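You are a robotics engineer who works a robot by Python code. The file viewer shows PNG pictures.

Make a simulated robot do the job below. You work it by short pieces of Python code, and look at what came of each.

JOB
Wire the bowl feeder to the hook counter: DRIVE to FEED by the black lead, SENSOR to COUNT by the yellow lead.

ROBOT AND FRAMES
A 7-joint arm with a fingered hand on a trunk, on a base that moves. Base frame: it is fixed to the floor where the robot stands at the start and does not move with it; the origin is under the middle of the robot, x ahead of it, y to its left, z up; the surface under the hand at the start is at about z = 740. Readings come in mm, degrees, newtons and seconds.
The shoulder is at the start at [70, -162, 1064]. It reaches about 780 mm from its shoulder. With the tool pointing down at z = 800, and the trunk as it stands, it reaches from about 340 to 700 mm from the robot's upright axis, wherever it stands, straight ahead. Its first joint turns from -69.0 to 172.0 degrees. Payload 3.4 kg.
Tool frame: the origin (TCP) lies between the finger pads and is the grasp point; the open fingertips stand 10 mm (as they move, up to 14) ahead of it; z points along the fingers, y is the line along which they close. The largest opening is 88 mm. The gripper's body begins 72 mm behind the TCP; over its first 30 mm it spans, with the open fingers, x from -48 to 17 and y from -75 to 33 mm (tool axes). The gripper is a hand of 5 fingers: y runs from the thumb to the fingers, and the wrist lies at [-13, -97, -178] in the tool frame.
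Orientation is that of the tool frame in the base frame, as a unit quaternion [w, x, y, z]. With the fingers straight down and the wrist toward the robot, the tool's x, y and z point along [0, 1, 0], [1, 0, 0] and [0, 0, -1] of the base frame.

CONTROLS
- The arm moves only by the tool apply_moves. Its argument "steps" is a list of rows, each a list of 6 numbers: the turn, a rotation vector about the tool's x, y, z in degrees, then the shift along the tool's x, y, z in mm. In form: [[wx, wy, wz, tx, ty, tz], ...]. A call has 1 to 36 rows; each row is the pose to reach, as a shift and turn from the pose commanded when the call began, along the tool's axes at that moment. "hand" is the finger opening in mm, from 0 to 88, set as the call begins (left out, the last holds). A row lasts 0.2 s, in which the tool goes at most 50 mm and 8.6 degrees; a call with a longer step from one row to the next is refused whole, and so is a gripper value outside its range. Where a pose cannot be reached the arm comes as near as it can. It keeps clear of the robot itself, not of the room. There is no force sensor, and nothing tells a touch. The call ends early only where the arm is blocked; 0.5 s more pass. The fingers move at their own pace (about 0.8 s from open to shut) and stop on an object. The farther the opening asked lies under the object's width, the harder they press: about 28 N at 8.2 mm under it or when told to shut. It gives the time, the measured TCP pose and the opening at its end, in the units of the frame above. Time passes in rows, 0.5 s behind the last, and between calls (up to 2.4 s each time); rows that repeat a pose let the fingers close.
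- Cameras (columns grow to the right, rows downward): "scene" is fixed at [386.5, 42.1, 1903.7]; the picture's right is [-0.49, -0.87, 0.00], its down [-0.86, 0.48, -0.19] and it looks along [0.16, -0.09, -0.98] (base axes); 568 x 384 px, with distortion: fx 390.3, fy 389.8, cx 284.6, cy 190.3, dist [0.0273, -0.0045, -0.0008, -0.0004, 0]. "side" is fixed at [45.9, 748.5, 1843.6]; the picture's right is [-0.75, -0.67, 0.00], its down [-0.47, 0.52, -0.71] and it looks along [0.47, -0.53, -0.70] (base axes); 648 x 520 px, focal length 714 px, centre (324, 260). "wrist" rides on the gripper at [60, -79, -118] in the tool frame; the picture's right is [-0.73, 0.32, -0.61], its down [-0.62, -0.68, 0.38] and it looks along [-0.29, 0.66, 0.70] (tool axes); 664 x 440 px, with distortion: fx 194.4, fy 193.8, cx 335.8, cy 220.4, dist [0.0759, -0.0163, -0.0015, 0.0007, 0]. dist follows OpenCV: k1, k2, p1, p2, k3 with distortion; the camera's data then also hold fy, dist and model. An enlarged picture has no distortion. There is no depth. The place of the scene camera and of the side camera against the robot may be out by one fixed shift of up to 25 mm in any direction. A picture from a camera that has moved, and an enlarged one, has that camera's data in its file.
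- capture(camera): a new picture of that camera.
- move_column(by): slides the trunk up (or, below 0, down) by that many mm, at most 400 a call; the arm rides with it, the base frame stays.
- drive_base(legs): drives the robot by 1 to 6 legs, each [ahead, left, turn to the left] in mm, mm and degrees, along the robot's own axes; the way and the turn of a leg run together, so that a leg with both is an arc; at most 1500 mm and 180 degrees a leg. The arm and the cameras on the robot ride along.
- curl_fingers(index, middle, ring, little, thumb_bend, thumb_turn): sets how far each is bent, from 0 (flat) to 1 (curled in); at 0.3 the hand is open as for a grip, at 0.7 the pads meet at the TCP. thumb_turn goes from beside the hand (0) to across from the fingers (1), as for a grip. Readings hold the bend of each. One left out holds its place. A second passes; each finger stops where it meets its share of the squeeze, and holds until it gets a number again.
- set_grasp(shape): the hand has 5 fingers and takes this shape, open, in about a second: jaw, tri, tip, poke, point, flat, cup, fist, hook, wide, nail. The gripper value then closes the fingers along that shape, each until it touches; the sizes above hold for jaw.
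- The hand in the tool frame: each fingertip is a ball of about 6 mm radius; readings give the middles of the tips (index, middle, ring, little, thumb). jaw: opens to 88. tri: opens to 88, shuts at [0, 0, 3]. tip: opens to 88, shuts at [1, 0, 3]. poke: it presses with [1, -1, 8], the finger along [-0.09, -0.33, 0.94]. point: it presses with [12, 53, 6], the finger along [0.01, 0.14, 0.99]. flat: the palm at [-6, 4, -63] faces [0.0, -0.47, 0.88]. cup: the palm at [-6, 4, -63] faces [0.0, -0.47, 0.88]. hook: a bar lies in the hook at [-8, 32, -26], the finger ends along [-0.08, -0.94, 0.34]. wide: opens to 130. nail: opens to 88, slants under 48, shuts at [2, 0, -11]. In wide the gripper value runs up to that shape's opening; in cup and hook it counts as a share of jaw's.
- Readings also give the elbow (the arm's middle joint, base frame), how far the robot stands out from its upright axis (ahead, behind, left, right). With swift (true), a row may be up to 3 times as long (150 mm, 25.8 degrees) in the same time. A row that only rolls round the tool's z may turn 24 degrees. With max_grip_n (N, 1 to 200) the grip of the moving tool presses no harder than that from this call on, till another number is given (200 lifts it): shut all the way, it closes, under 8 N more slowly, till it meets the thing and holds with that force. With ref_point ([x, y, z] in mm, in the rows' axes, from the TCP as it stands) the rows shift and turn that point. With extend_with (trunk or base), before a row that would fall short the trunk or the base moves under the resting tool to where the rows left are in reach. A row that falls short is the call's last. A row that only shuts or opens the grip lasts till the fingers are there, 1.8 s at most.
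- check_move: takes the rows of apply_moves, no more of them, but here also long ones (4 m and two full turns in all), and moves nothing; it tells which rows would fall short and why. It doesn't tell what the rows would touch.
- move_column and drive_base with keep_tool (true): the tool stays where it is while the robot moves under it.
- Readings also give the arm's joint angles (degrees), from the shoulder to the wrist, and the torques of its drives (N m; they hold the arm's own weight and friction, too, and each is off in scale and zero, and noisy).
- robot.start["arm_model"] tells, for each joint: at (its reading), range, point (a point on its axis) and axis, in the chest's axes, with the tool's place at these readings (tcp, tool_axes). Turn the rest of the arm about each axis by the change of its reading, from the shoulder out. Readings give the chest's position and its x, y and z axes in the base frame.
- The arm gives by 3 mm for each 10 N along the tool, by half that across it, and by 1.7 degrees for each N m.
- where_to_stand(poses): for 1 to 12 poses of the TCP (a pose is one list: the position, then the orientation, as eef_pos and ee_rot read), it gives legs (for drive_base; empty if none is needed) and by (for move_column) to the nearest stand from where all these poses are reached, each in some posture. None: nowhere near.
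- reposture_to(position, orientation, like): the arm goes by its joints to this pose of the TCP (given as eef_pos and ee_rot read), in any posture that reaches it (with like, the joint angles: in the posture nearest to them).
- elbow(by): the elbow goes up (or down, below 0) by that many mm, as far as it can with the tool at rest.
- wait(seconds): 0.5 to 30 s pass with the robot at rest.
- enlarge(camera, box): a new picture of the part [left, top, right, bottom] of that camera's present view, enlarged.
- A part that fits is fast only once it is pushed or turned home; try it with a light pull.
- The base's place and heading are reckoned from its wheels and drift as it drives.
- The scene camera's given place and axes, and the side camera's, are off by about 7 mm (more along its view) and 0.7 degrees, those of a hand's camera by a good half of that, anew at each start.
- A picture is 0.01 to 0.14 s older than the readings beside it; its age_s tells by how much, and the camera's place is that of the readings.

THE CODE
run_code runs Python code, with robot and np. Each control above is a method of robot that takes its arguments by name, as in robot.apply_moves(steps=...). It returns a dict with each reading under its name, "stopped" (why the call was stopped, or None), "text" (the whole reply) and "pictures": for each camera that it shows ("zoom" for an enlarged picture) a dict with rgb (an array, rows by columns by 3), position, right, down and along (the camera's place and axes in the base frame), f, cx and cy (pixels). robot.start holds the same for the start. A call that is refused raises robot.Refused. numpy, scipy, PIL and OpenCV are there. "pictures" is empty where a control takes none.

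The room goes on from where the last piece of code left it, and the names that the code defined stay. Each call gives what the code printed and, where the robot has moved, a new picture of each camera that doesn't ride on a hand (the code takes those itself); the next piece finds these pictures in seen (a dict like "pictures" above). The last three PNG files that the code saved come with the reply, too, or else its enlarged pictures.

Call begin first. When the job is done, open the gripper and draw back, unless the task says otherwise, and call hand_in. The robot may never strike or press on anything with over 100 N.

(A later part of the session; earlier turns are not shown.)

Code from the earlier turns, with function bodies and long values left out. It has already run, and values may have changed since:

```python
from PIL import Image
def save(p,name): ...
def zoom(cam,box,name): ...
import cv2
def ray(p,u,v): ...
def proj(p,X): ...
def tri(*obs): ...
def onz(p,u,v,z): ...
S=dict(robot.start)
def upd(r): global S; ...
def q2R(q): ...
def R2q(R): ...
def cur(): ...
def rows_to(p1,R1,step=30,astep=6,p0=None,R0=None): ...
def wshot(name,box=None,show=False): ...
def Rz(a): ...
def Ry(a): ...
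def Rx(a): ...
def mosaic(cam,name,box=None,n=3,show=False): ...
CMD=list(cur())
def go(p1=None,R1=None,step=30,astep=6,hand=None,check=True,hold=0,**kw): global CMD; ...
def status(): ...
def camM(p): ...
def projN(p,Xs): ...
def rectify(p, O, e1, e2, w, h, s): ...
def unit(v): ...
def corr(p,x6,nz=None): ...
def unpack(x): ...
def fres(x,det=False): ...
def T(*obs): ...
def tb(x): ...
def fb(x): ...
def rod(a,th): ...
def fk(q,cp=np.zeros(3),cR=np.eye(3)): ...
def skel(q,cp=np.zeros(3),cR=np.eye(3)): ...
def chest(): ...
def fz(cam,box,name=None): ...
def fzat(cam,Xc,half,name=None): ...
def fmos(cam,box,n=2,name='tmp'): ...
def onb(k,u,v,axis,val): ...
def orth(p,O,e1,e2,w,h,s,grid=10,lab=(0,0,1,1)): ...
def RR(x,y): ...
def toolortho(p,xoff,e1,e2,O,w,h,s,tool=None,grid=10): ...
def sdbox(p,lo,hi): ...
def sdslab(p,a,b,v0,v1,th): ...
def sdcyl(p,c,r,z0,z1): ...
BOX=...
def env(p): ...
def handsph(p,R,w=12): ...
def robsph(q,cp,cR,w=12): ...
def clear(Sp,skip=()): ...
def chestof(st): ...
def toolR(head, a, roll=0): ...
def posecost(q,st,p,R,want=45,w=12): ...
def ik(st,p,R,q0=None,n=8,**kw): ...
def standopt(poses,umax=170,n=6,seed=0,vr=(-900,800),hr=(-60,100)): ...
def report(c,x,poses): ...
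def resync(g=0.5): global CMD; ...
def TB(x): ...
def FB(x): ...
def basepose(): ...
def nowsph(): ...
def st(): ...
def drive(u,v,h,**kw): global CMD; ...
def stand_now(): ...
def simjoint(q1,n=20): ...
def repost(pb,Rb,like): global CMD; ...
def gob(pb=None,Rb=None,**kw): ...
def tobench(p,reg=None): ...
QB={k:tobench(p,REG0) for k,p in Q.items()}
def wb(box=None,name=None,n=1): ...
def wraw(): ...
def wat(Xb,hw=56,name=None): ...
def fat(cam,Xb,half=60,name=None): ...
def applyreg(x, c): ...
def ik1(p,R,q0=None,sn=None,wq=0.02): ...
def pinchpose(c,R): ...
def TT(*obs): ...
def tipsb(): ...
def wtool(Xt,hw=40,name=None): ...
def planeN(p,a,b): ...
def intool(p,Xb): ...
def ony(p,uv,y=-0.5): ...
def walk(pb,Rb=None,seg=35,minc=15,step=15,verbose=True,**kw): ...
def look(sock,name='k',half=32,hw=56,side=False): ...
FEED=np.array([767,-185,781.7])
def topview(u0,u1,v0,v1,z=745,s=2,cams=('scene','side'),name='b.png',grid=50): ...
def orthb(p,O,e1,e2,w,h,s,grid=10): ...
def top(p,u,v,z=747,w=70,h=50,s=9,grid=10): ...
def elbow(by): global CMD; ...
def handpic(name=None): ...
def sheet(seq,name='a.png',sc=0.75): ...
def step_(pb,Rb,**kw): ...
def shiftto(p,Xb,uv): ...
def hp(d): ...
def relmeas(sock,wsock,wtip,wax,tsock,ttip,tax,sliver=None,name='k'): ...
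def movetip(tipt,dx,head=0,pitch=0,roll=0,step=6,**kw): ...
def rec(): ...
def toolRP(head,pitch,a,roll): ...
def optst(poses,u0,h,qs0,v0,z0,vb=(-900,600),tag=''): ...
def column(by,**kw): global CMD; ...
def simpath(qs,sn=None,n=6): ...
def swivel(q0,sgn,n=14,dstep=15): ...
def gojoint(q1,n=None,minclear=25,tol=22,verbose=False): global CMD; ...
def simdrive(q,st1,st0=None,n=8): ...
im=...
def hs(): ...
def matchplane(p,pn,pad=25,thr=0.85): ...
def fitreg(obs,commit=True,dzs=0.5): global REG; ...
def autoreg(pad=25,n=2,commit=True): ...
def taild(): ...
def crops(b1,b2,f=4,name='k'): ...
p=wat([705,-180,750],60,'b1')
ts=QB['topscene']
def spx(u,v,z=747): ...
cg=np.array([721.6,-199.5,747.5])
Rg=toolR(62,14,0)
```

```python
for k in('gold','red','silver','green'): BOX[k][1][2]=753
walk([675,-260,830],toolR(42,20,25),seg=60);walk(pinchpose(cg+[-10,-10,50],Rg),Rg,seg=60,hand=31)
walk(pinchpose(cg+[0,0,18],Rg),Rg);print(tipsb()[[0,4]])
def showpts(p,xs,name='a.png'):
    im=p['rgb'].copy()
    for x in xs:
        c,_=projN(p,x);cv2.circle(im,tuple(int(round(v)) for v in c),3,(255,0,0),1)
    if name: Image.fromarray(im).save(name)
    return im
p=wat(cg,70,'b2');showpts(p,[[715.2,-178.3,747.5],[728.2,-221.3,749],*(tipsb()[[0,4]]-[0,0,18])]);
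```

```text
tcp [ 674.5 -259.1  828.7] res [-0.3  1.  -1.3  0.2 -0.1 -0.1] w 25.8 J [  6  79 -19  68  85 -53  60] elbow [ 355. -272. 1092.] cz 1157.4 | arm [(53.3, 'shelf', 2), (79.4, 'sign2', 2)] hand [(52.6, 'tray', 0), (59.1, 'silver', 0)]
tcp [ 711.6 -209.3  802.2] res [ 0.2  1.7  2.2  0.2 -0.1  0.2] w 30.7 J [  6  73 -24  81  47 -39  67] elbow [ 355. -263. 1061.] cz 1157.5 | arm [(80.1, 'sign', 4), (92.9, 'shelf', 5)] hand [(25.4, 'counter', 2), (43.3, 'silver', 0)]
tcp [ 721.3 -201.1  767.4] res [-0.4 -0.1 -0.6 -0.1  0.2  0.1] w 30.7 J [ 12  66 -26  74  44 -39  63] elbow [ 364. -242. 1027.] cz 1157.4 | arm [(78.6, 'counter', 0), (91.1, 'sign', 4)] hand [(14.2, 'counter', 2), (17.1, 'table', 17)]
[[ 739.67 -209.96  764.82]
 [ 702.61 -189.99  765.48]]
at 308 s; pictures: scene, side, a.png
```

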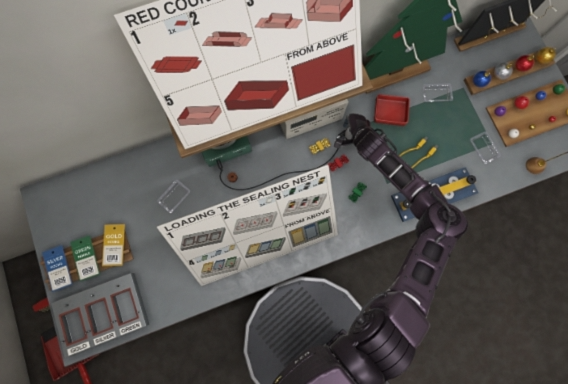

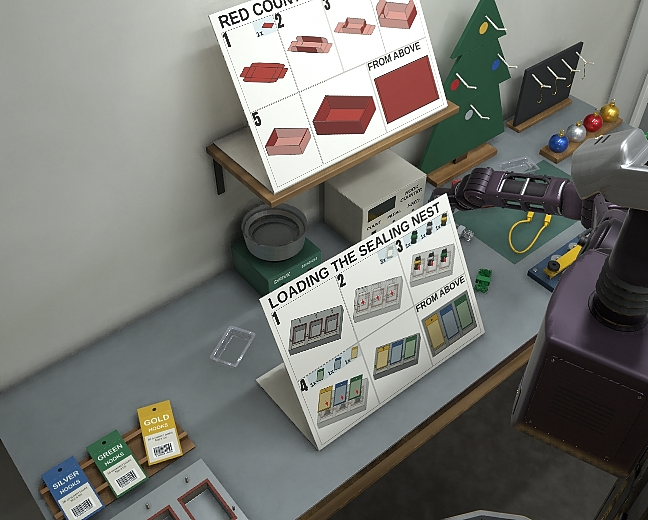

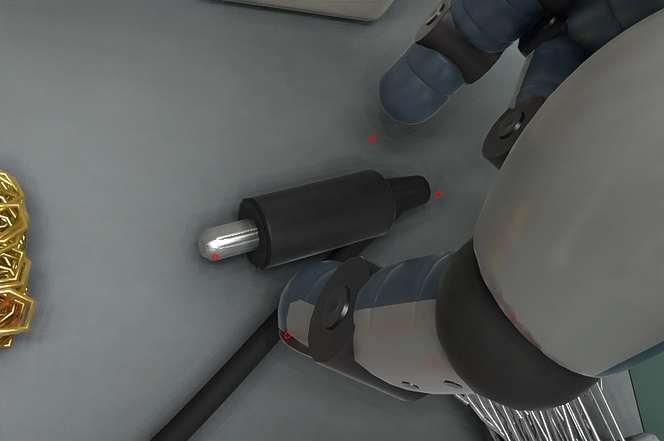

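```python
Rp=toolR(35,12,0)
walk(pinchpose([735,-212,775],Rp),Rp,hand=1);go(hold=2,check=False)
tt=tipsb();off=tt[4]-TB(cur()[0]);print(tt[[0,4]],off)
t0=np.array([739.5,-215.5,748.6])
gob(t0-off+[0,0,14],step=8);resync(.4);gob(t0-off,step=5);st();print(tipsb()[[0,4]])
ims=[wat([722,-205,748],60)['rgb'][:438]]
gob(t0-off+[-21,-2,0],step=4);st()
gob(t0-off+[-15,-2,3],step=4);gob(t0-off+[-12,-6,30],step=8)
p=wat([715,-200,748],60,'b1');ims.append(p['rgb'][:438])
Image.fromarray(np.hstack(ims)).save('a.png')
```

```text
tcp [ 735.5 -213.   777.9] res [ 1.1  0.1  0.3 -0.4  0.   0.1] w 0.0 J [ 20  59 -24  74  26 -63  89] elbow [ 385. -213. 1005.] cz 1155.5 | arm [(52.5, 'counter', 2), (62.4, 'sign', 5)] hand [(15.4, 'counter', 2), (28.8, 'table', 17)]
[[ 737.77 -209.09  776.98]
 [ 732.82 -216.85  775.7 ]] [-2.56 -3.77 -2.53]
tcp [ 741.3 -212.   751.6] res [-0.8 -0.2  0.5 -0.1 -0.1  0. ] w 0.0 J [ 22  55 -26  66  23 -58  87] elbow [ 392. -196.  991.] cz 1155.5 | arm [(32.5, 'counter', 2), (64.9, 'sign', 7)] hand [(2.1, 'table', 17), (9.2, 'counter', 2)]
[[ 739.3  -204.46  753.3 ]
 [ 739.55 -217.74  751.26]]
tcp [ 720.7 -213.9  751.7] res [-0.3 -0.1  0.6 -0.1 -0.1  0. ] w 0.0 J [ 16  58 -24  73  24 -60  91] elbow [ 376. -213.  995.] cz 1155.5 | arm [(51.3, 'counter', 2), (64.5, 'sign', 6)] hand [(2.4, 'table', 17), (11.0, 'silver', 0)]
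at 318 s; pictures: scene, side, a.png
```

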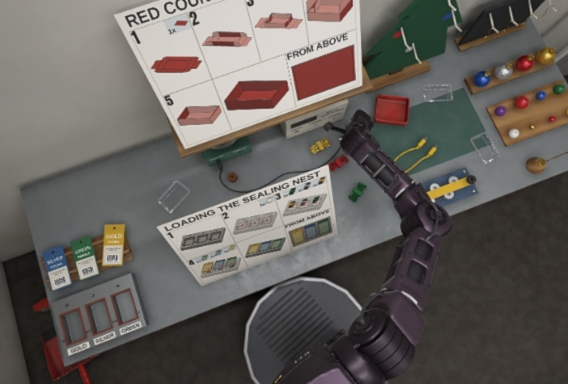

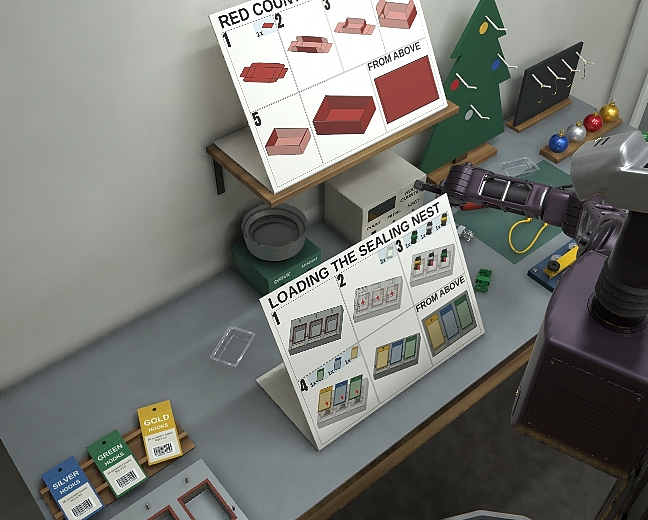

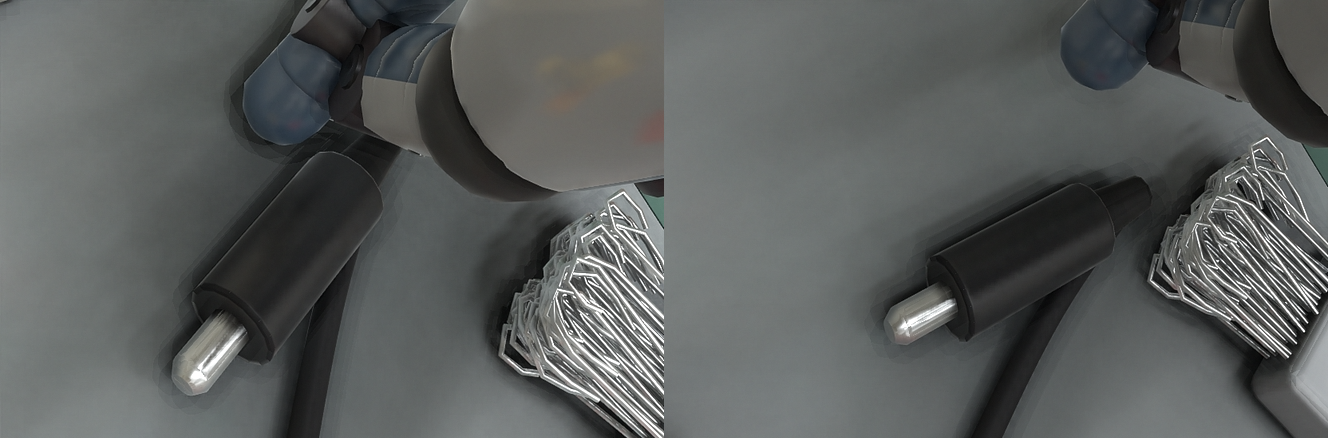

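```python
p=QB['b1'];tp_=onz(p,229,330,747.3);tl=onz(p,478,190,748.5);c1=onz(p,330,435,743);c2=onz(p,385,315,743)
d=unit(tp_-tl);print(tp_,tl,hp(d),np.linalg.norm(tp_-tl),c1,c2,hp(unit(c1-c2)))
yp=np.cross([0,0,-1],d);cn=unit(np.cross([0,0,1],c1-c2))
for s in(18,20,22):
    c=tp_-d*s;print(s,c,[round(float(abs((c-yp*l-c2)@cn)),1) for l in(12,13.5,15)])
```

```text
[ 710.08 -180.21  747.3 ] [ 708.54 -223.84  748.5 ] [88.  -1.6] 43.673320743571715 [ 691.31 -187.83  743.  ] [ 700.34 -202.9   743.  ] [120.9   0. ]
18 [ 709.45 -198.19  747.79] [0.2, 1.1, 2.4]
20 [ 709.38 -200.19  747.85] [0.9, 2.2, 3.4]
22 [ 709.31 -202.19  747.9 ] [2.0, 3.3, 4.5]
at 318 s; pictures: none, as the robot has not moved
```

```python
go(hand=20,hold=3,check=False)
Rp=toolR(75,12,0);th=tp_-d*3-yp*10.0;th[2]=748.7
walk([715,-190,778],Rp,hand=15);go(hold=1,check=False)
ft=np.array(S['fingertips']);print(ft[[0,4]],tipsb()[[0,4]]);thT=np.array([0.3,-13.8,2.3])
gob(th-Rp@thT+[0,0,13],step=8);resync(.4);gob(th-Rp@thT,step=5);st();print(tipsb()[[0,4]])
ims=[wat([712,-195,748],60)['rgb'][:438]]
for ang in(-13,-26,-39):
    Ra=Rz(ang);t=tl+Ra@(th-tl);Rn=Rz(ang*.7)@Rp;gob(t-Rn@thT,Rn,step=4,check=False)
st();gob(TB(CMD[0])+[-2,1,28],step=8)
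p=wat([722,-205,748],60,'b1');ims.append(p['rgb'][:438])
Image.fromarray(np.hstack(ims)).save('a.png')
```

```text
tcp [ 714.7 -191.   779.5] res [-0.5 -0.9  1.5  0.   0.1 -0. ] w 16.7 J [ 13  71 -30  76  57 -34  46] elbow [ 366. -252. 1046.] cz 1153.3 | arm [(78.3, 'sign', 4), (82.0, 'counter', 0)] hand [(21.0, 'counter', 2), (29.8, 'table', 17)]
[[  0.6  13.6   3.1]
 [  0.5 -13.7   2.7]] [[ 728.04 -193.4   776.72]
 [ 701.65 -186.41  777.1 ]]
tcp [ 714.3 -186.9  750.6] res [ 1.2  0.1 -0.3 -0.   0.  -0.1] w 16.7 J [ 13  67 -31  72  56 -32  44] elbow [ 368. -241. 1027.] cz 1153.3 | arm [(78.7, 'counter', 0), (78.8, 'silver', 0)] hand [(1.9, 'table', 0), (19.4, 'silver', 8)]
[[ 727.73 -189.3   747.72]
 [ 701.34 -182.31  748.1 ]]
tcp [ 738.2 -196.8  750.7] res [ 0.8 -0.4 -0.2  0.2  0.3  0.3] w 16.7 J [ 18  58 -25  70  30 -51  76] elbow [ 383. -210.  994.] cz 1153.3 | arm [(53.3, 'counter', 2), (72.0, 'sign', 7)] hand [(1.5, 'table', 0), (4.0, 'counter', 2)]
at 331 s; pictures: scene, side, a.png
```

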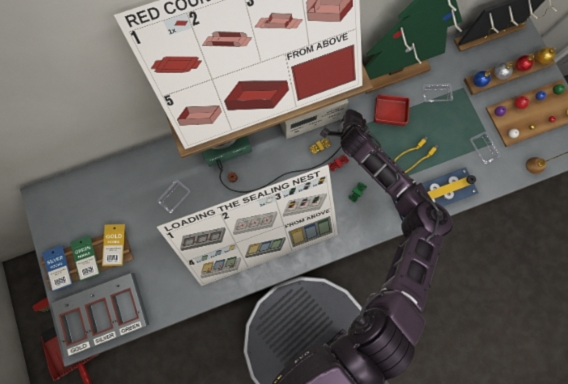

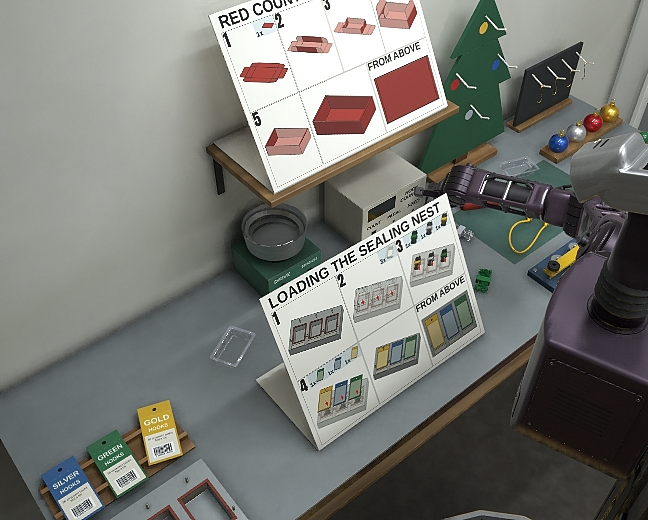

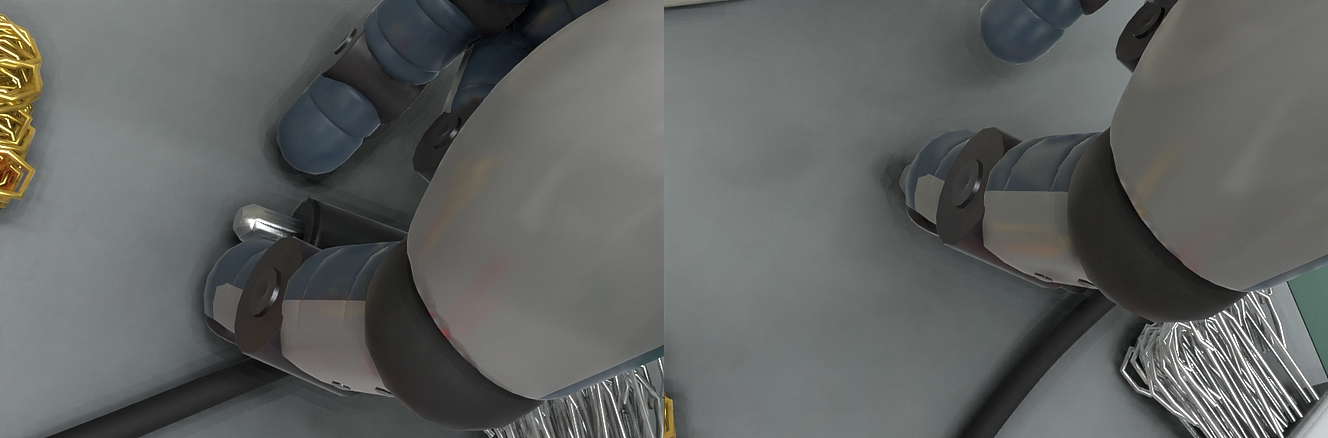

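```python
Rg=toolR(50,25,0)
walk([700,-200,790],Rg,hand=26);a1=wat([722,-205,748],60,'b1')
walk([690,-235,790],toolR(35,25,10));a2=wat([722,-205,748],60,'b2')
q=fat('scene',[722,-205,747],45,'pt')
Image.fromarray(np.hstack([a1['rgb'][:438],a2['rgb'][:438],top(q,722,-205,747,73,73,6)])).save('a.png')
```

```text
tcp [ 699.7 -199.7  789.3] res [-0.2  0.3 -0.7  0.2 -0.   0. ] w 27.7 J [ -6  71 -14  87  34 -37  94] elbow [ 334. -266. 1044.] cz 1154.0 | arm [(73.9, 'sign', 4), (105.5, 'red', 0)] hand [(29.7, 'silver', 0), (32.2, 'red', 17)]
tcp [ 689.1 -235.7  789.4] res [-1.  -0.5 -0.6 -0.  -0.2  0.1] w 27.7 J [ -7  73 -12  83  46 -44  98] elbow [ 336. -270. 1056.] cz 1154.0 | arm [(104.1, 'shelf', 2), (111.6, 'sign', 5)] hand [(24.4, 'silver', 0), (36.4, 'table', 0)]
at 334 s; pictures: scene, side, a.png
```

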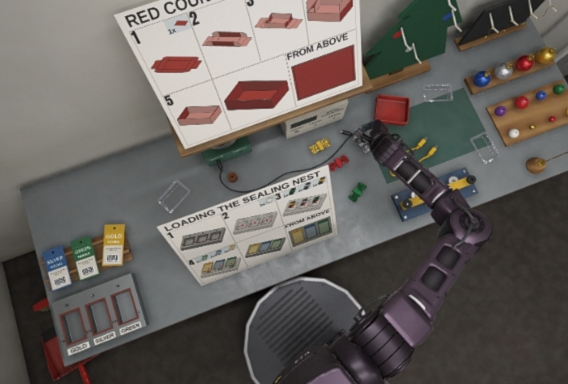

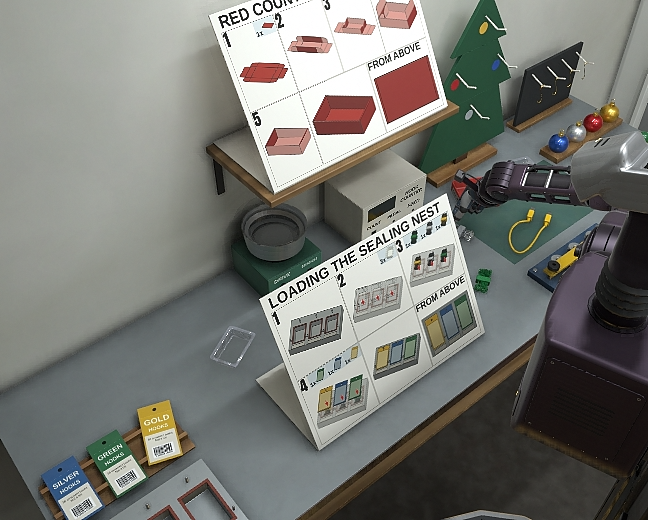

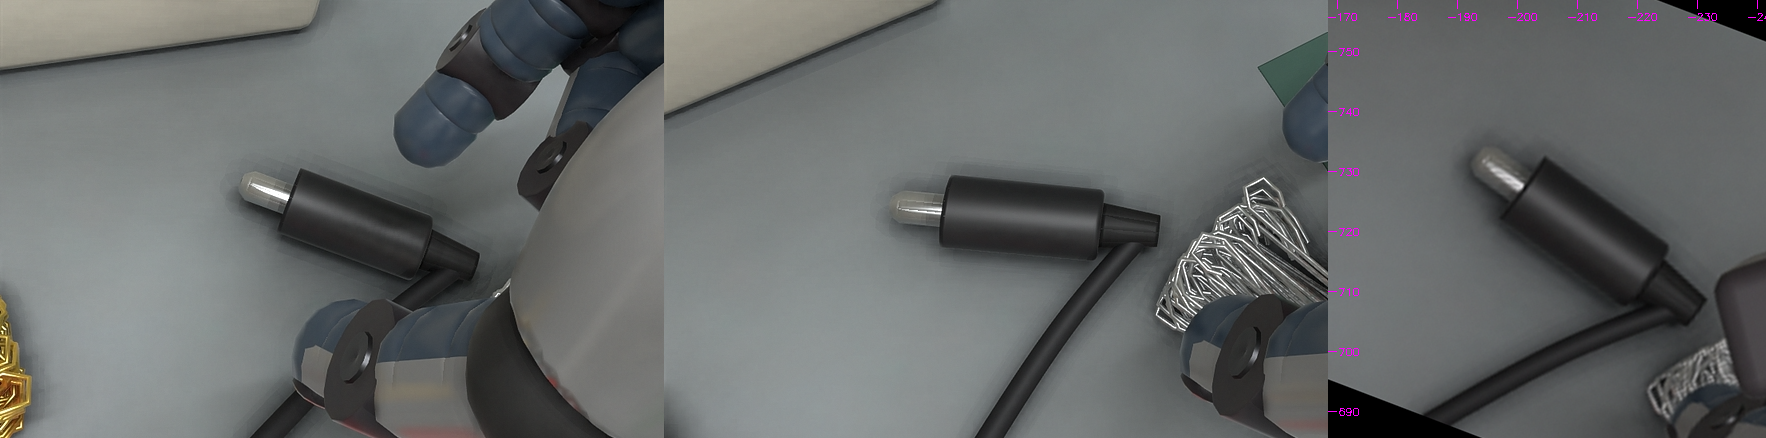

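```python
tp_,e1_=TT(('b1',239,182),('b2',224,206));tl,e2_=TT(('b1',474,265),('b2',495,230));print(tp_,e1_,tl,e2_)
tp_=(onz(QB['b1'],239,182,747)+onz(QB['b2'],224,206,747))/2;tl=(onz(QB['b1'],474,265,747.5)+onz(QB['b2'],495,230,747.5))/2;d=unit(tp_-tl);print(tp_,tl,hp(d))
cg=tp_-d*22.5;cg[2]=745.6;Rg=toolR(hp(d)[0],25,0)
walk(pinchpose(cg+[0,0,25],Rg),Rg,hand=19);gob(pinchpose(cg+[0,0,8],Rg),step=6);resync(.4);gob(pinchpose(cg,Rg),step=4);st();print(cg,tipsb()[[0,4]],tipsb()[[0,4]].mean(0),S['joint torques'])
seq=[(S['time'],S['gripper_width'],handpic('g0'))];sheet(seq,sc=1)
```

```text
[ 734.23 -191.51  746.91] [0.51 0.51] [ 708.   -228.73  747.27] [0.69 0.69]
[ 734.19 -191.52  747.  ] [ 707.93 -228.65  747.5 ] [54.7 -0.6]
tcp [ 720.5 -212.5  772.8] res [-0.4 -0.7 -0.1  0.1  0.1  0. ] w 19.3 J [  4  68 -20  74  46 -30  74] elbow [ 349. -252. 1029.] cz 1154.0 | arm [(87.8, 'silver', 0), (91.5, 'counter', 0)] hand [(21.9, 'silver', 17), (23.7, 'counter', 2)]
tcp [ 721.4 -212.4  750.3] res [ 0.5 -0.8  2.4  0.1 -0.1 -0.1] w 19.8 J [  5  64 -21  70  45 -28  71] elbow [ 351. -241. 1014.] cz 1155.1 | arm [(66.3, 'silver', 0), (74.7, 'red', 0)] hand [(2.5, 'table', 17), (10.1, 'silver', 8)]
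[ 721.2  -209.88  745.6 ] [[ 735.99 -218.7   747.23]
 [ 708.86 -202.85  748.51]] [ 722.43 -210.78  747.87] [3.36, 12.74, 2.53, -0.01, 0.11, 0.0, -0.07]
at 338 s; pictures: scene, side, a.png
```

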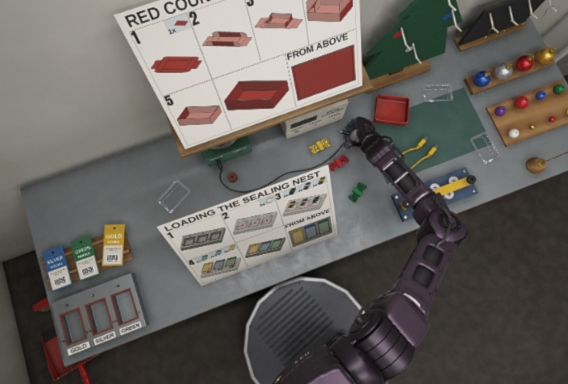

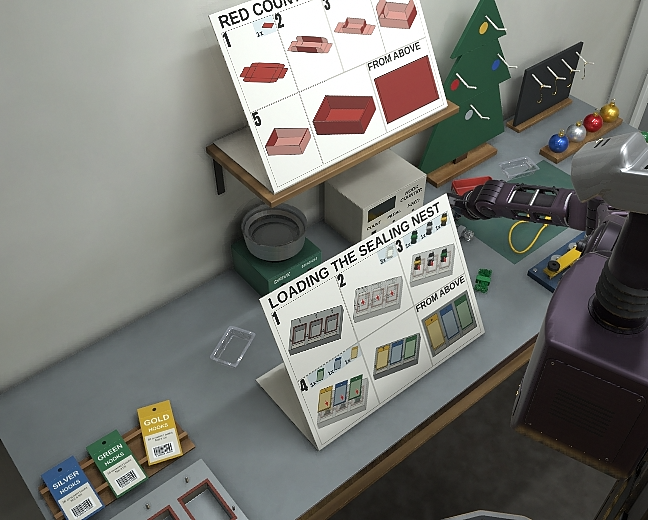

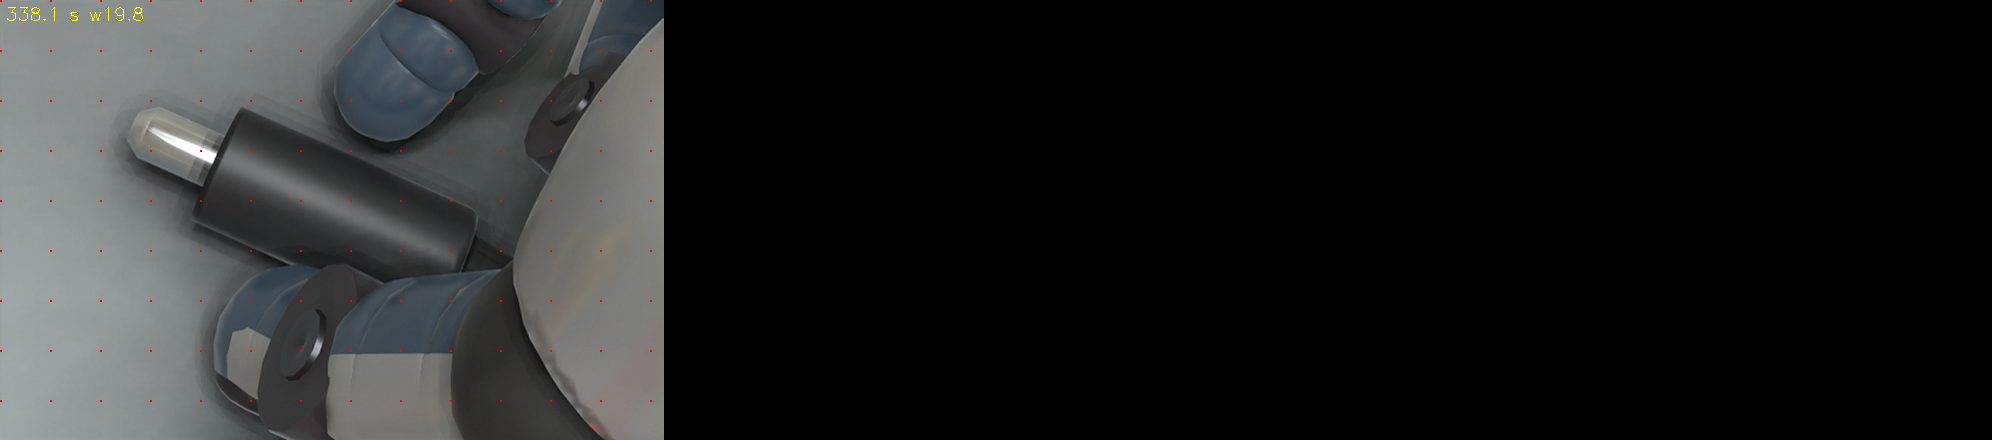

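```python
go(hand=0,max_grip_n=10,hold=3,check=False);seq.append((S['time'],S['gripper_width'],handpic('t0')))
gob(TB(CMD[0])+[0,0,22],step=7,check=False);seq.append((S['time'],S['gripper_width'],handpic('t1')));resync(.3)
if S['gripper_width']>5:
    gob([724,-196,788],toolR(25,25,28),step=12,astep=7);resync(.3);seq.append((S['time'],S['gripper_width'],handpic('t2')))
    gob([731,-187.5,784.5],toolR(0,25,58),step=12,astep=7);st();seq.append((S['time'],S['gripper_width'],handpic('t3')))
sheet(seq,'b.png');look(FEED,half=24,hw=42)
```

```text
tcp [ 732.4 -186.6  783.6] res [ 1.6  0.6 -0.9  0.1  0.2  0.3] w 8.5 J [ 22  56  -8  50  77 -66  94] elbow [ 395. -205. 1001.] cz 1153.8 | arm [(42.4, 'tree', 2), (61.3, 'counter', 2)] hand [(17.0, 'silver', 5), (26.3, 'table', 0)]
(441, 664, 3) socket px [217.46 160.84]
(383, 568, 3) socket px [280.09 165.35]
at 344 s; pictures: scene, side, b.png, a.png
```

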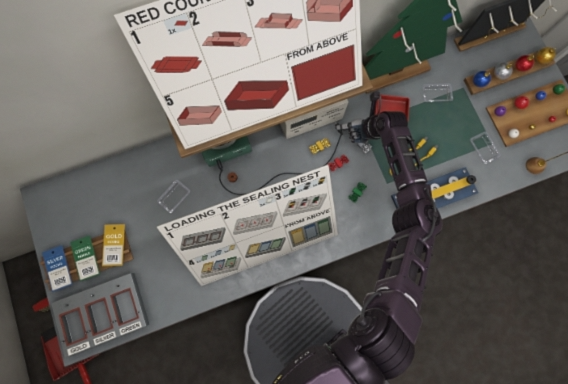

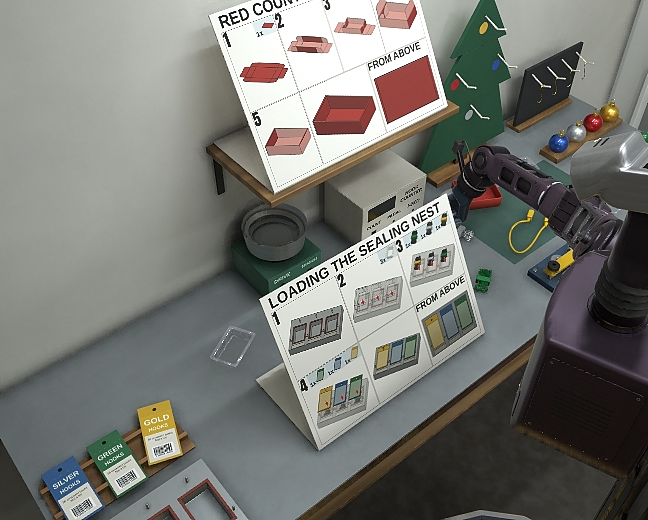

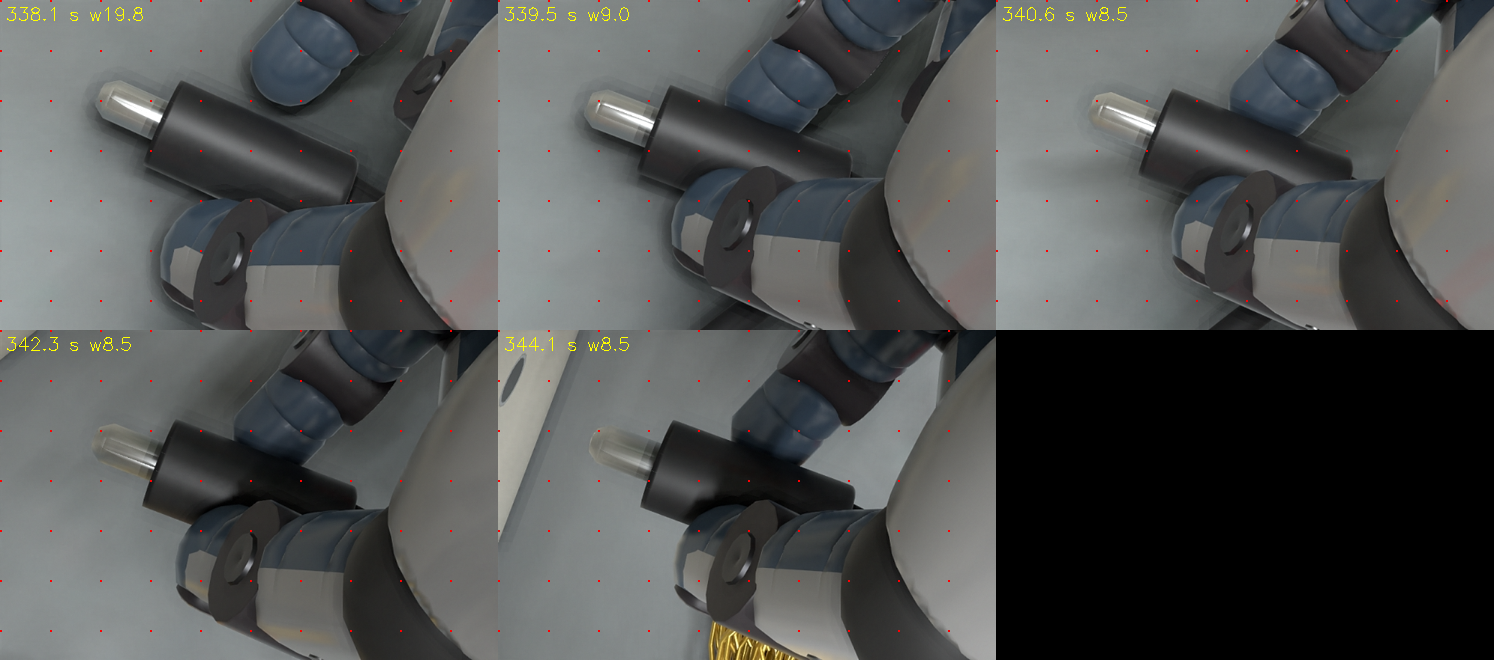

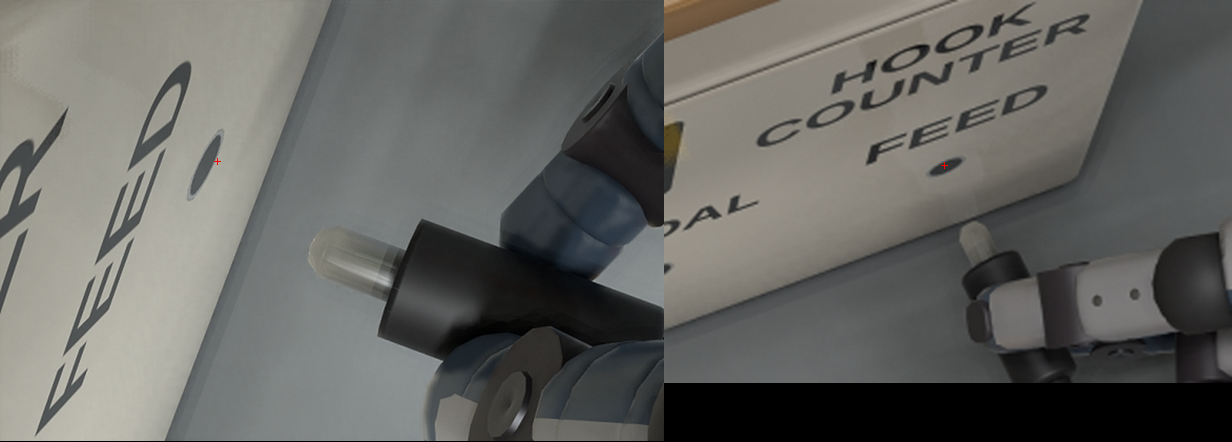

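```python
e,d=relmeas(FEED,(205.5,165),(309,246),(401,278.5),(281.5,166.5),(306,222),(376,378),-2.5)
h_,p_=hp(d);TIP=np.array([20.5,-2.5,13.5])
movetip(TIP,[-3-e[0],-e[1],-e[2]],-float(np.clip(h_,-5,5)),-float(np.clip(p_,-5,5)),check=False);st();look(FEED,half=24,hw=36)
```

```text
tip-socket [-13.4    1.12   4.61] err [0.12 0.12] cam shift [-0.88 -0.7  -0.53]
axis head,pitch (2 views) [2.3 5.3]
axis (wrist only) [3.8 2.4]
tip in tool [19.51 -4.57 10.3 ]
tcp [ 743.1 -187.6  780.5] res [ 1.8 -0.2 -1.5  0.1  0.2 -0.1] w 8.6 J [ 33  53 -13  39  73 -71  94] elbow [ 424. -184. 1010.] cz 1153.8 | arm [(24.5, 'tree', 2), (48.1, 'counter', 0)] hand [(16.0, 'counter', 17), (18.1, 'silver', 5)]
(441, 664, 3) socket px [291.11 245.06]
(383, 568, 3) socket px [280.09 165.35]
at 345 s; pictures: scene, side, a.png
```

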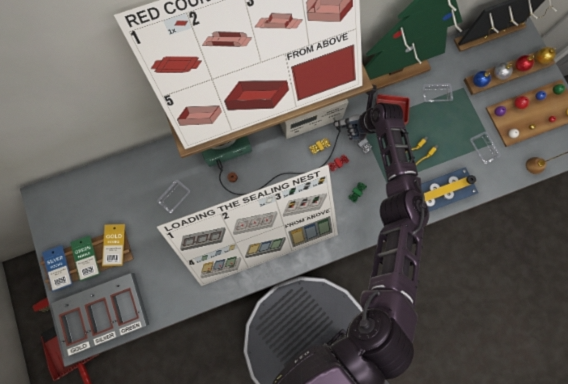

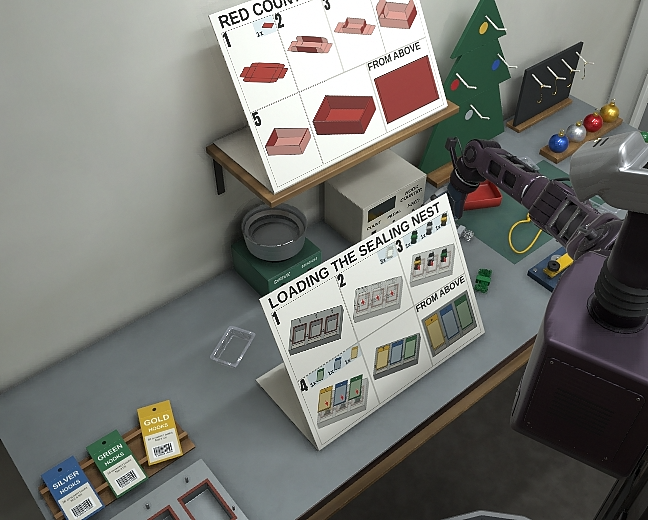

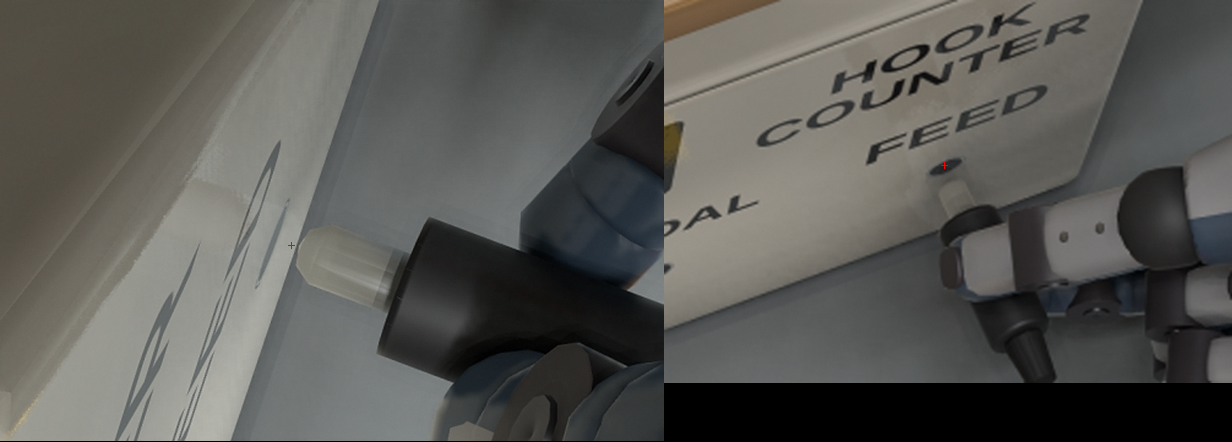

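```python
e,d=relmeas(FEED,(272.5,244),(297.5,247.5),(404,286),(281.5,166.5),(285.5,178),(365,357),-2.5)
if abs(e[1])<2 and abs(e[2])<2:
    movetip(TIP,[0,-e[1],-e[2]],check=False);movetip(TIP,[-e[0]+4,0,0],step=2.5,check=False)
    seq=[];rec();look(FEED,half=24,hw=36)
```

```text
tip-socket [-2.06 -0.04 -0.87] err [0.08 0.08] cam shift [-1.45 -0.33 -0.28]
axis head,pitch (2 views) [ 0.2 -1.8]
axis (wrist only) [ 0.7 -2.8]
tip in tool [20.07 -4.31 11.39]
346.6 cmd [ 747.4 -187.6  782.9] res [-0.4 -1.5 -0.3] w 8.7 tq [9.14, 11.06, 2.03, 1.59, 0.37, 0.48, 0.04]
(441, 664, 3) socket px [332.96 265.93]
(383, 568, 3) socket px [280.09 165.35]
at 347 s; pictures: scene, side, a.png
```

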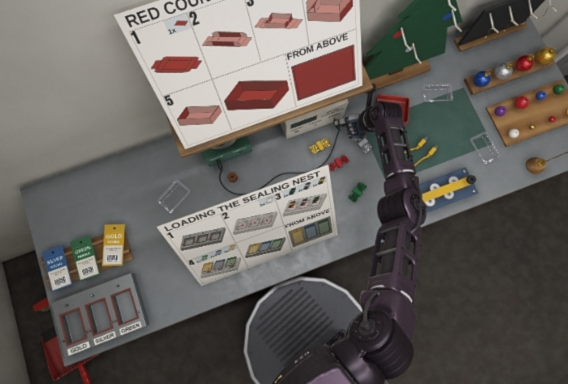

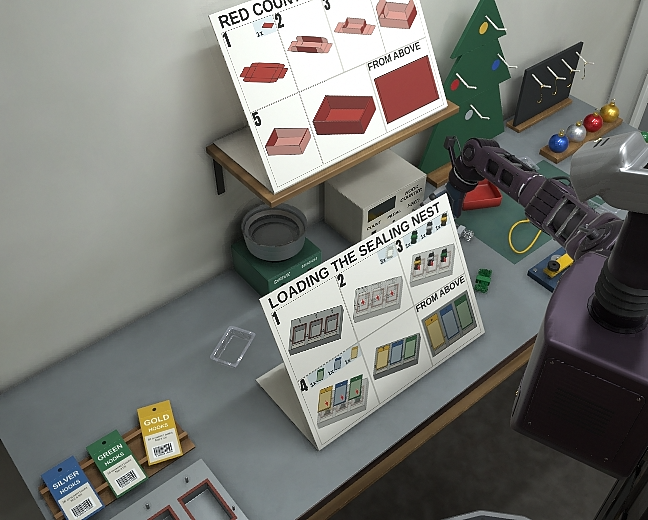

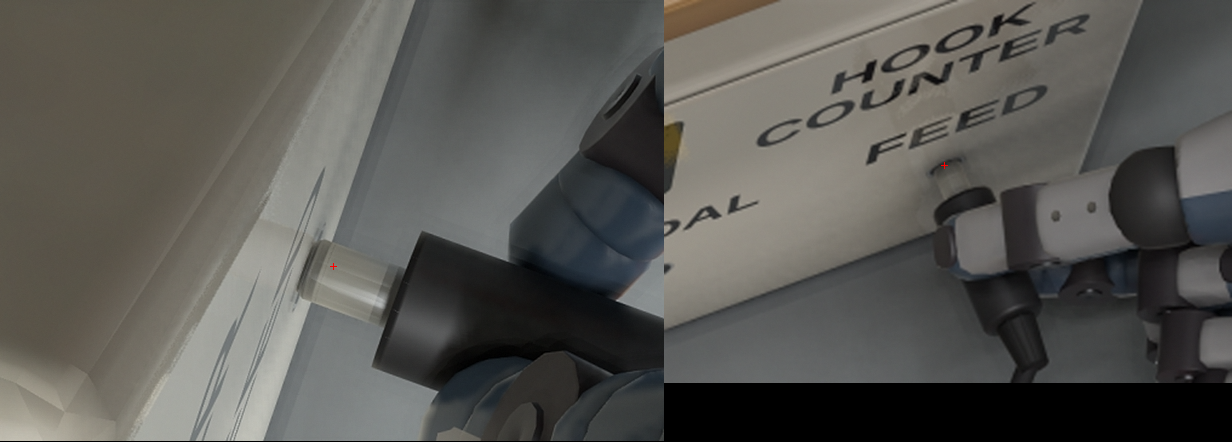

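```python
seq=[]
movetip(TIP,[2,0,0],check=False,hand=0,max_grip_n=20,hold=1);rec()
for i in range(3):
    movetip(TIP,[3,0,0],step=2,check=False);rec()
    if S['gripper_width']<3:break
sheet(seq,'b.png',.8);look(FEED,half=24,hw=36)
```

```text
347.5 cmd [ 749.4 -187.6  782.9] res [-0.7 -1.1 -0.9] w 6.4 tq [9.08, 10.94, 2.31, 2.42, 0.61, 0.73, 0.09]
349.8 cmd [ 752.4 -187.6  782.9] res [ 0.1 -0.7 -1.6] w 0.0 tq [8.52, 11.27, 1.61, 1.66, 0.29, 0.2, -0.01]
(441, 664, 3) socket px [399.11 285.75]
(383, 568, 3) socket px [280.09 165.35]
at 351 s; pictures: scene, side, b.png, a.png
```

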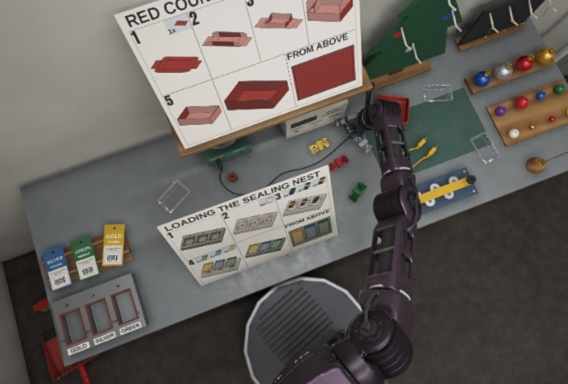

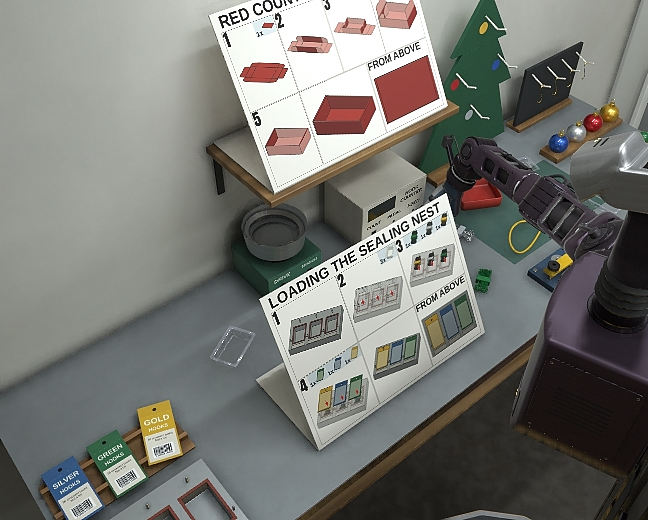

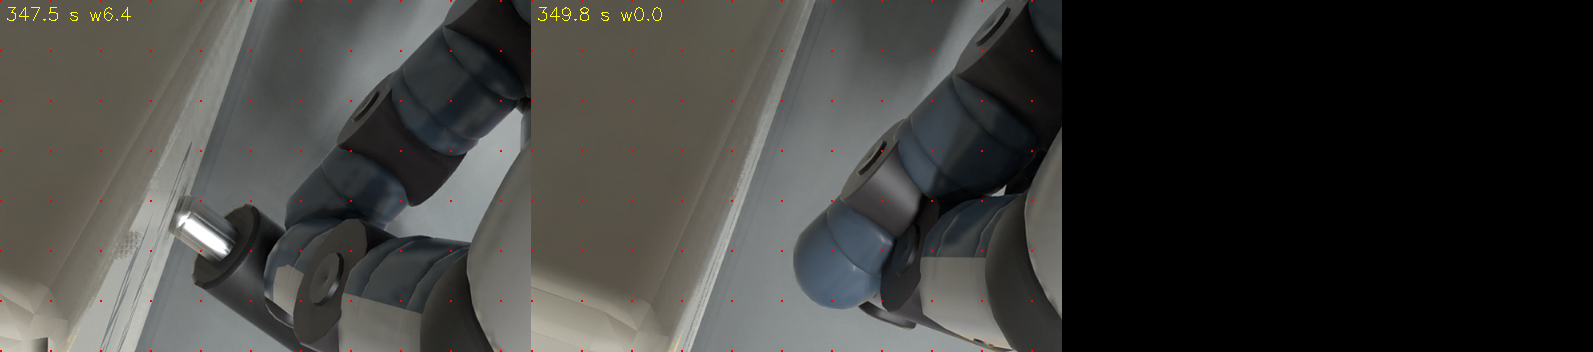

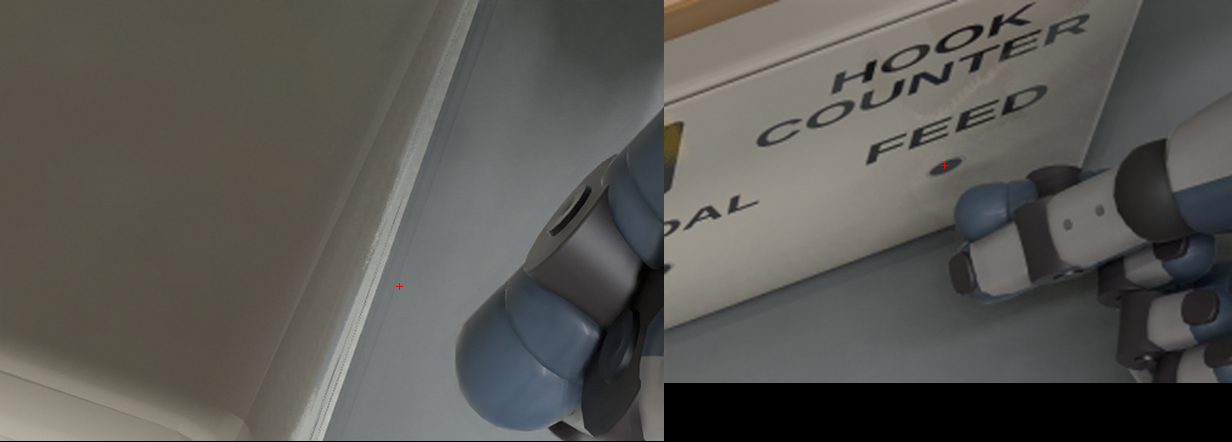

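```python
walk([730,-205,815],seg=60,step=12,hand=26);walk([670,-290,850],toolR(20,25,50),seg=80)
topview(590,790,-290,-30,z=747,s=3.5,cams=('scene',),grid=20)
p=wat([705,-195,750],60,'b1');save(p,'a.png')
```

```text
tcp [ 729.5 -204.6  813.7] res [-0.5  0.5 -1.3 -0.   0.3 -0.1] w 23.3 J [ 27  61 -13  49  79 -72  99] elbow [ 402. -215. 1025.] cz 1153.2 | arm [(28.6, 'tree', 2), (54.9, 'shelf', 5)] hand [(29.0, 'counter', 17), (43.0, 'silver', 1)]
tcp [ 671.7 -290.1  851.1] res [ 1.6 -0.4  1.1 -0.1 -0.2 -0.1] w 23.2 J [ 19  72 -13  43  94 -74  62] elbow [ 377. -252. 1069.] cz 1154.8 | arm [(78.3, 'tree', 2), (97.3, 'shelf', 2)] hand [(60.6, 'tray', 0), (81.2, 'silver', 0)]
at 358 s; pictures: scene, side, b.png, a.png
```

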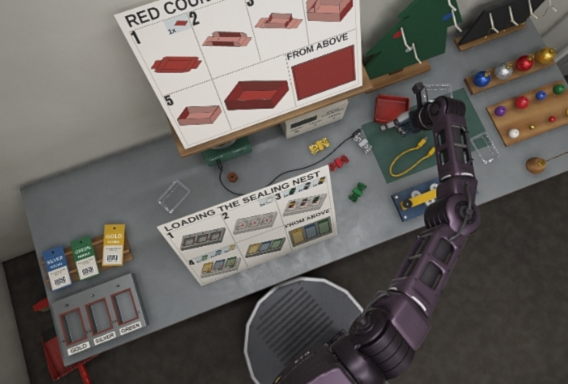

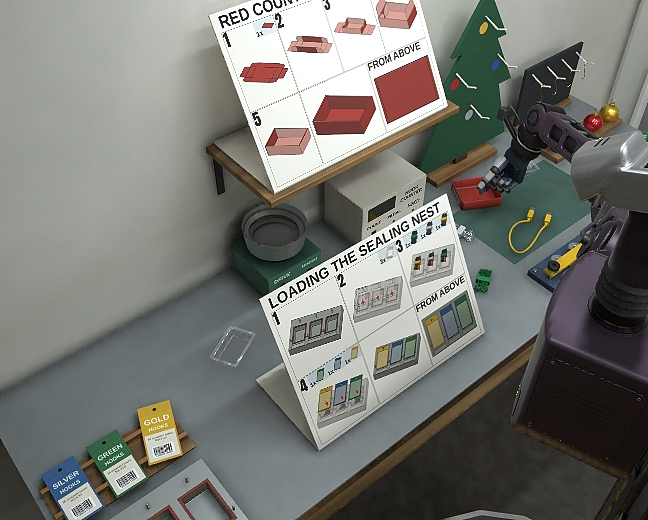

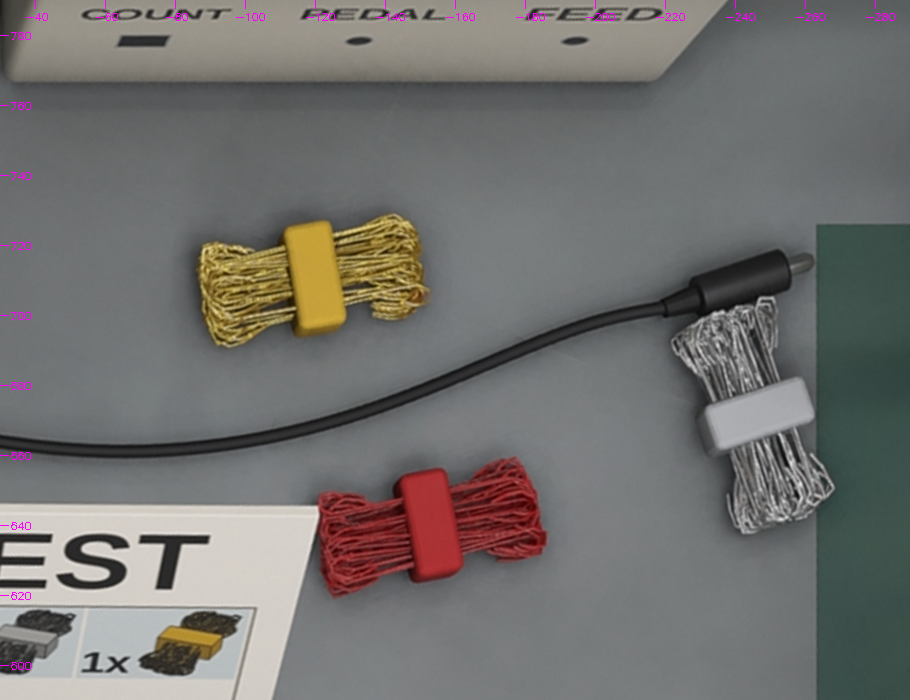

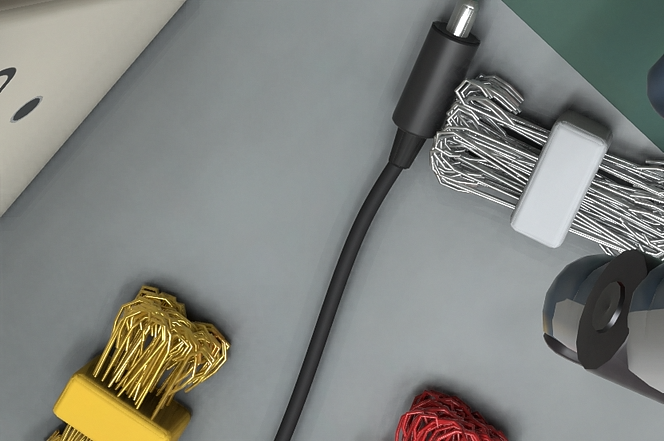

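```python
p=QB['b1'];tl=onz(p,399,166,747);sh=onz(p,455,36,747);d=unit(sh-tl);tp_=tl+d*45.5;print(tl,sh,tp_,hp(d),'silver corner',onz(p,520,92,746))
yp=np.cross([0,0,-1],d);th=tp_-d*4+yp*10.5;th[2]=749.8;print(th)
thT=np.array([0.3,-18.5,2.3]);Rp=toolR(65,12,0)
walk(th-Rp@thT+[0,0,45],Rp,seg=70,hand=25);go(hold=1,check=False);print(S['fingertips'][4]);walk(th-Rp@thT+[0,0,14])
gob(th-Rp@thT,step=5);st();print(tipsb()[[0,4]])
ims=[wat([712,-245,748],70)['rgb'][:438]]
th0=th.copy()
def arc(angs):
    for ang in angs:
        t=tl+(Rz(ang)@(th0-tl))*[1-ang/100*0.05,1-ang/100*0.05,1];Rn=Rz(-ang*0.42)@Rp;gob(t-Rn@thT,Rn,step=5,check=False)
arc([15,30,45]);st();ims.append(wat([722,-235,748],70)['rgb'][:438])
Image.fromarray(np.hstack(ims)).save('a.png')
```

```text
[ 702.38 -216.61  747.  ] [ 713.8  -250.36  747.  ] [ 716.96 -259.71  747.  ] [-71.3   0. ] silver corner [ 693.26 -250.97  746.  ]
[ 705.73 -259.29  749.8 ]
tcp [ 722.8 -268.2  797.6] res [ 0.6 -0.4  0.6  0.1 -0.1  0. ] w 23.7 J [ 11  71 -22  65  64 -36  39] elbow [ 364. -255. 1052.] cz 1155.8 | arm [(88.7, 'shelf', 5), (95.5, 'counter', 0)] hand [(34.0, 'tray', 0), (36.2, 'silver', 17)]
[0.3, -19.8, 2.5]
tcp [ 720.8 -267.8  766.8] res [-1.3  0.2  0.8  0.2 -0.1  0. ] w 23.7 J [ 13  67 -23  60  64 -33  35] elbow [ 368. -243. 1032.] cz 1155.8 | arm [(82.9, 'tray', 0), (88.7, 'counter', 0)] hand [(5.6, 'silver', 17), (13.7, 'tray', 8)]
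tcp [ 722.4 -267.8  753.1] res [ 0.3 -0.   1.1  0.3 -0.   0. ] w 23.7 J [ 14  64 -24  56  64 -32  32] elbow [ 372. -236. 1022.] cz 1155.8 | arm [(69.1, 'tray', 0), (79.5, 'silver', 0)] hand [(-8.8, 'silver', 17), (0.9, 'tray', 8)]
[[ 740.27 -275.17  748.76]
 [ 704.82 -258.7   750.81]]
tcp [ 747.1 -258.7  751.7] res [-0.2 -1.5 -0.3 -0.3  0.  -0.1] w 23.7 J [ 22  58 -23  56  36 -44  65] elbow [ 391. -209. 1003.] cz 1155.8 | arm [(42.8, 'counter', 2), (78.4, 'tray', 0)] hand [(3.5, 'table', 17), (9.4, 'tray', 11)]
at 369 s; pictures: scene, side, a.png
```

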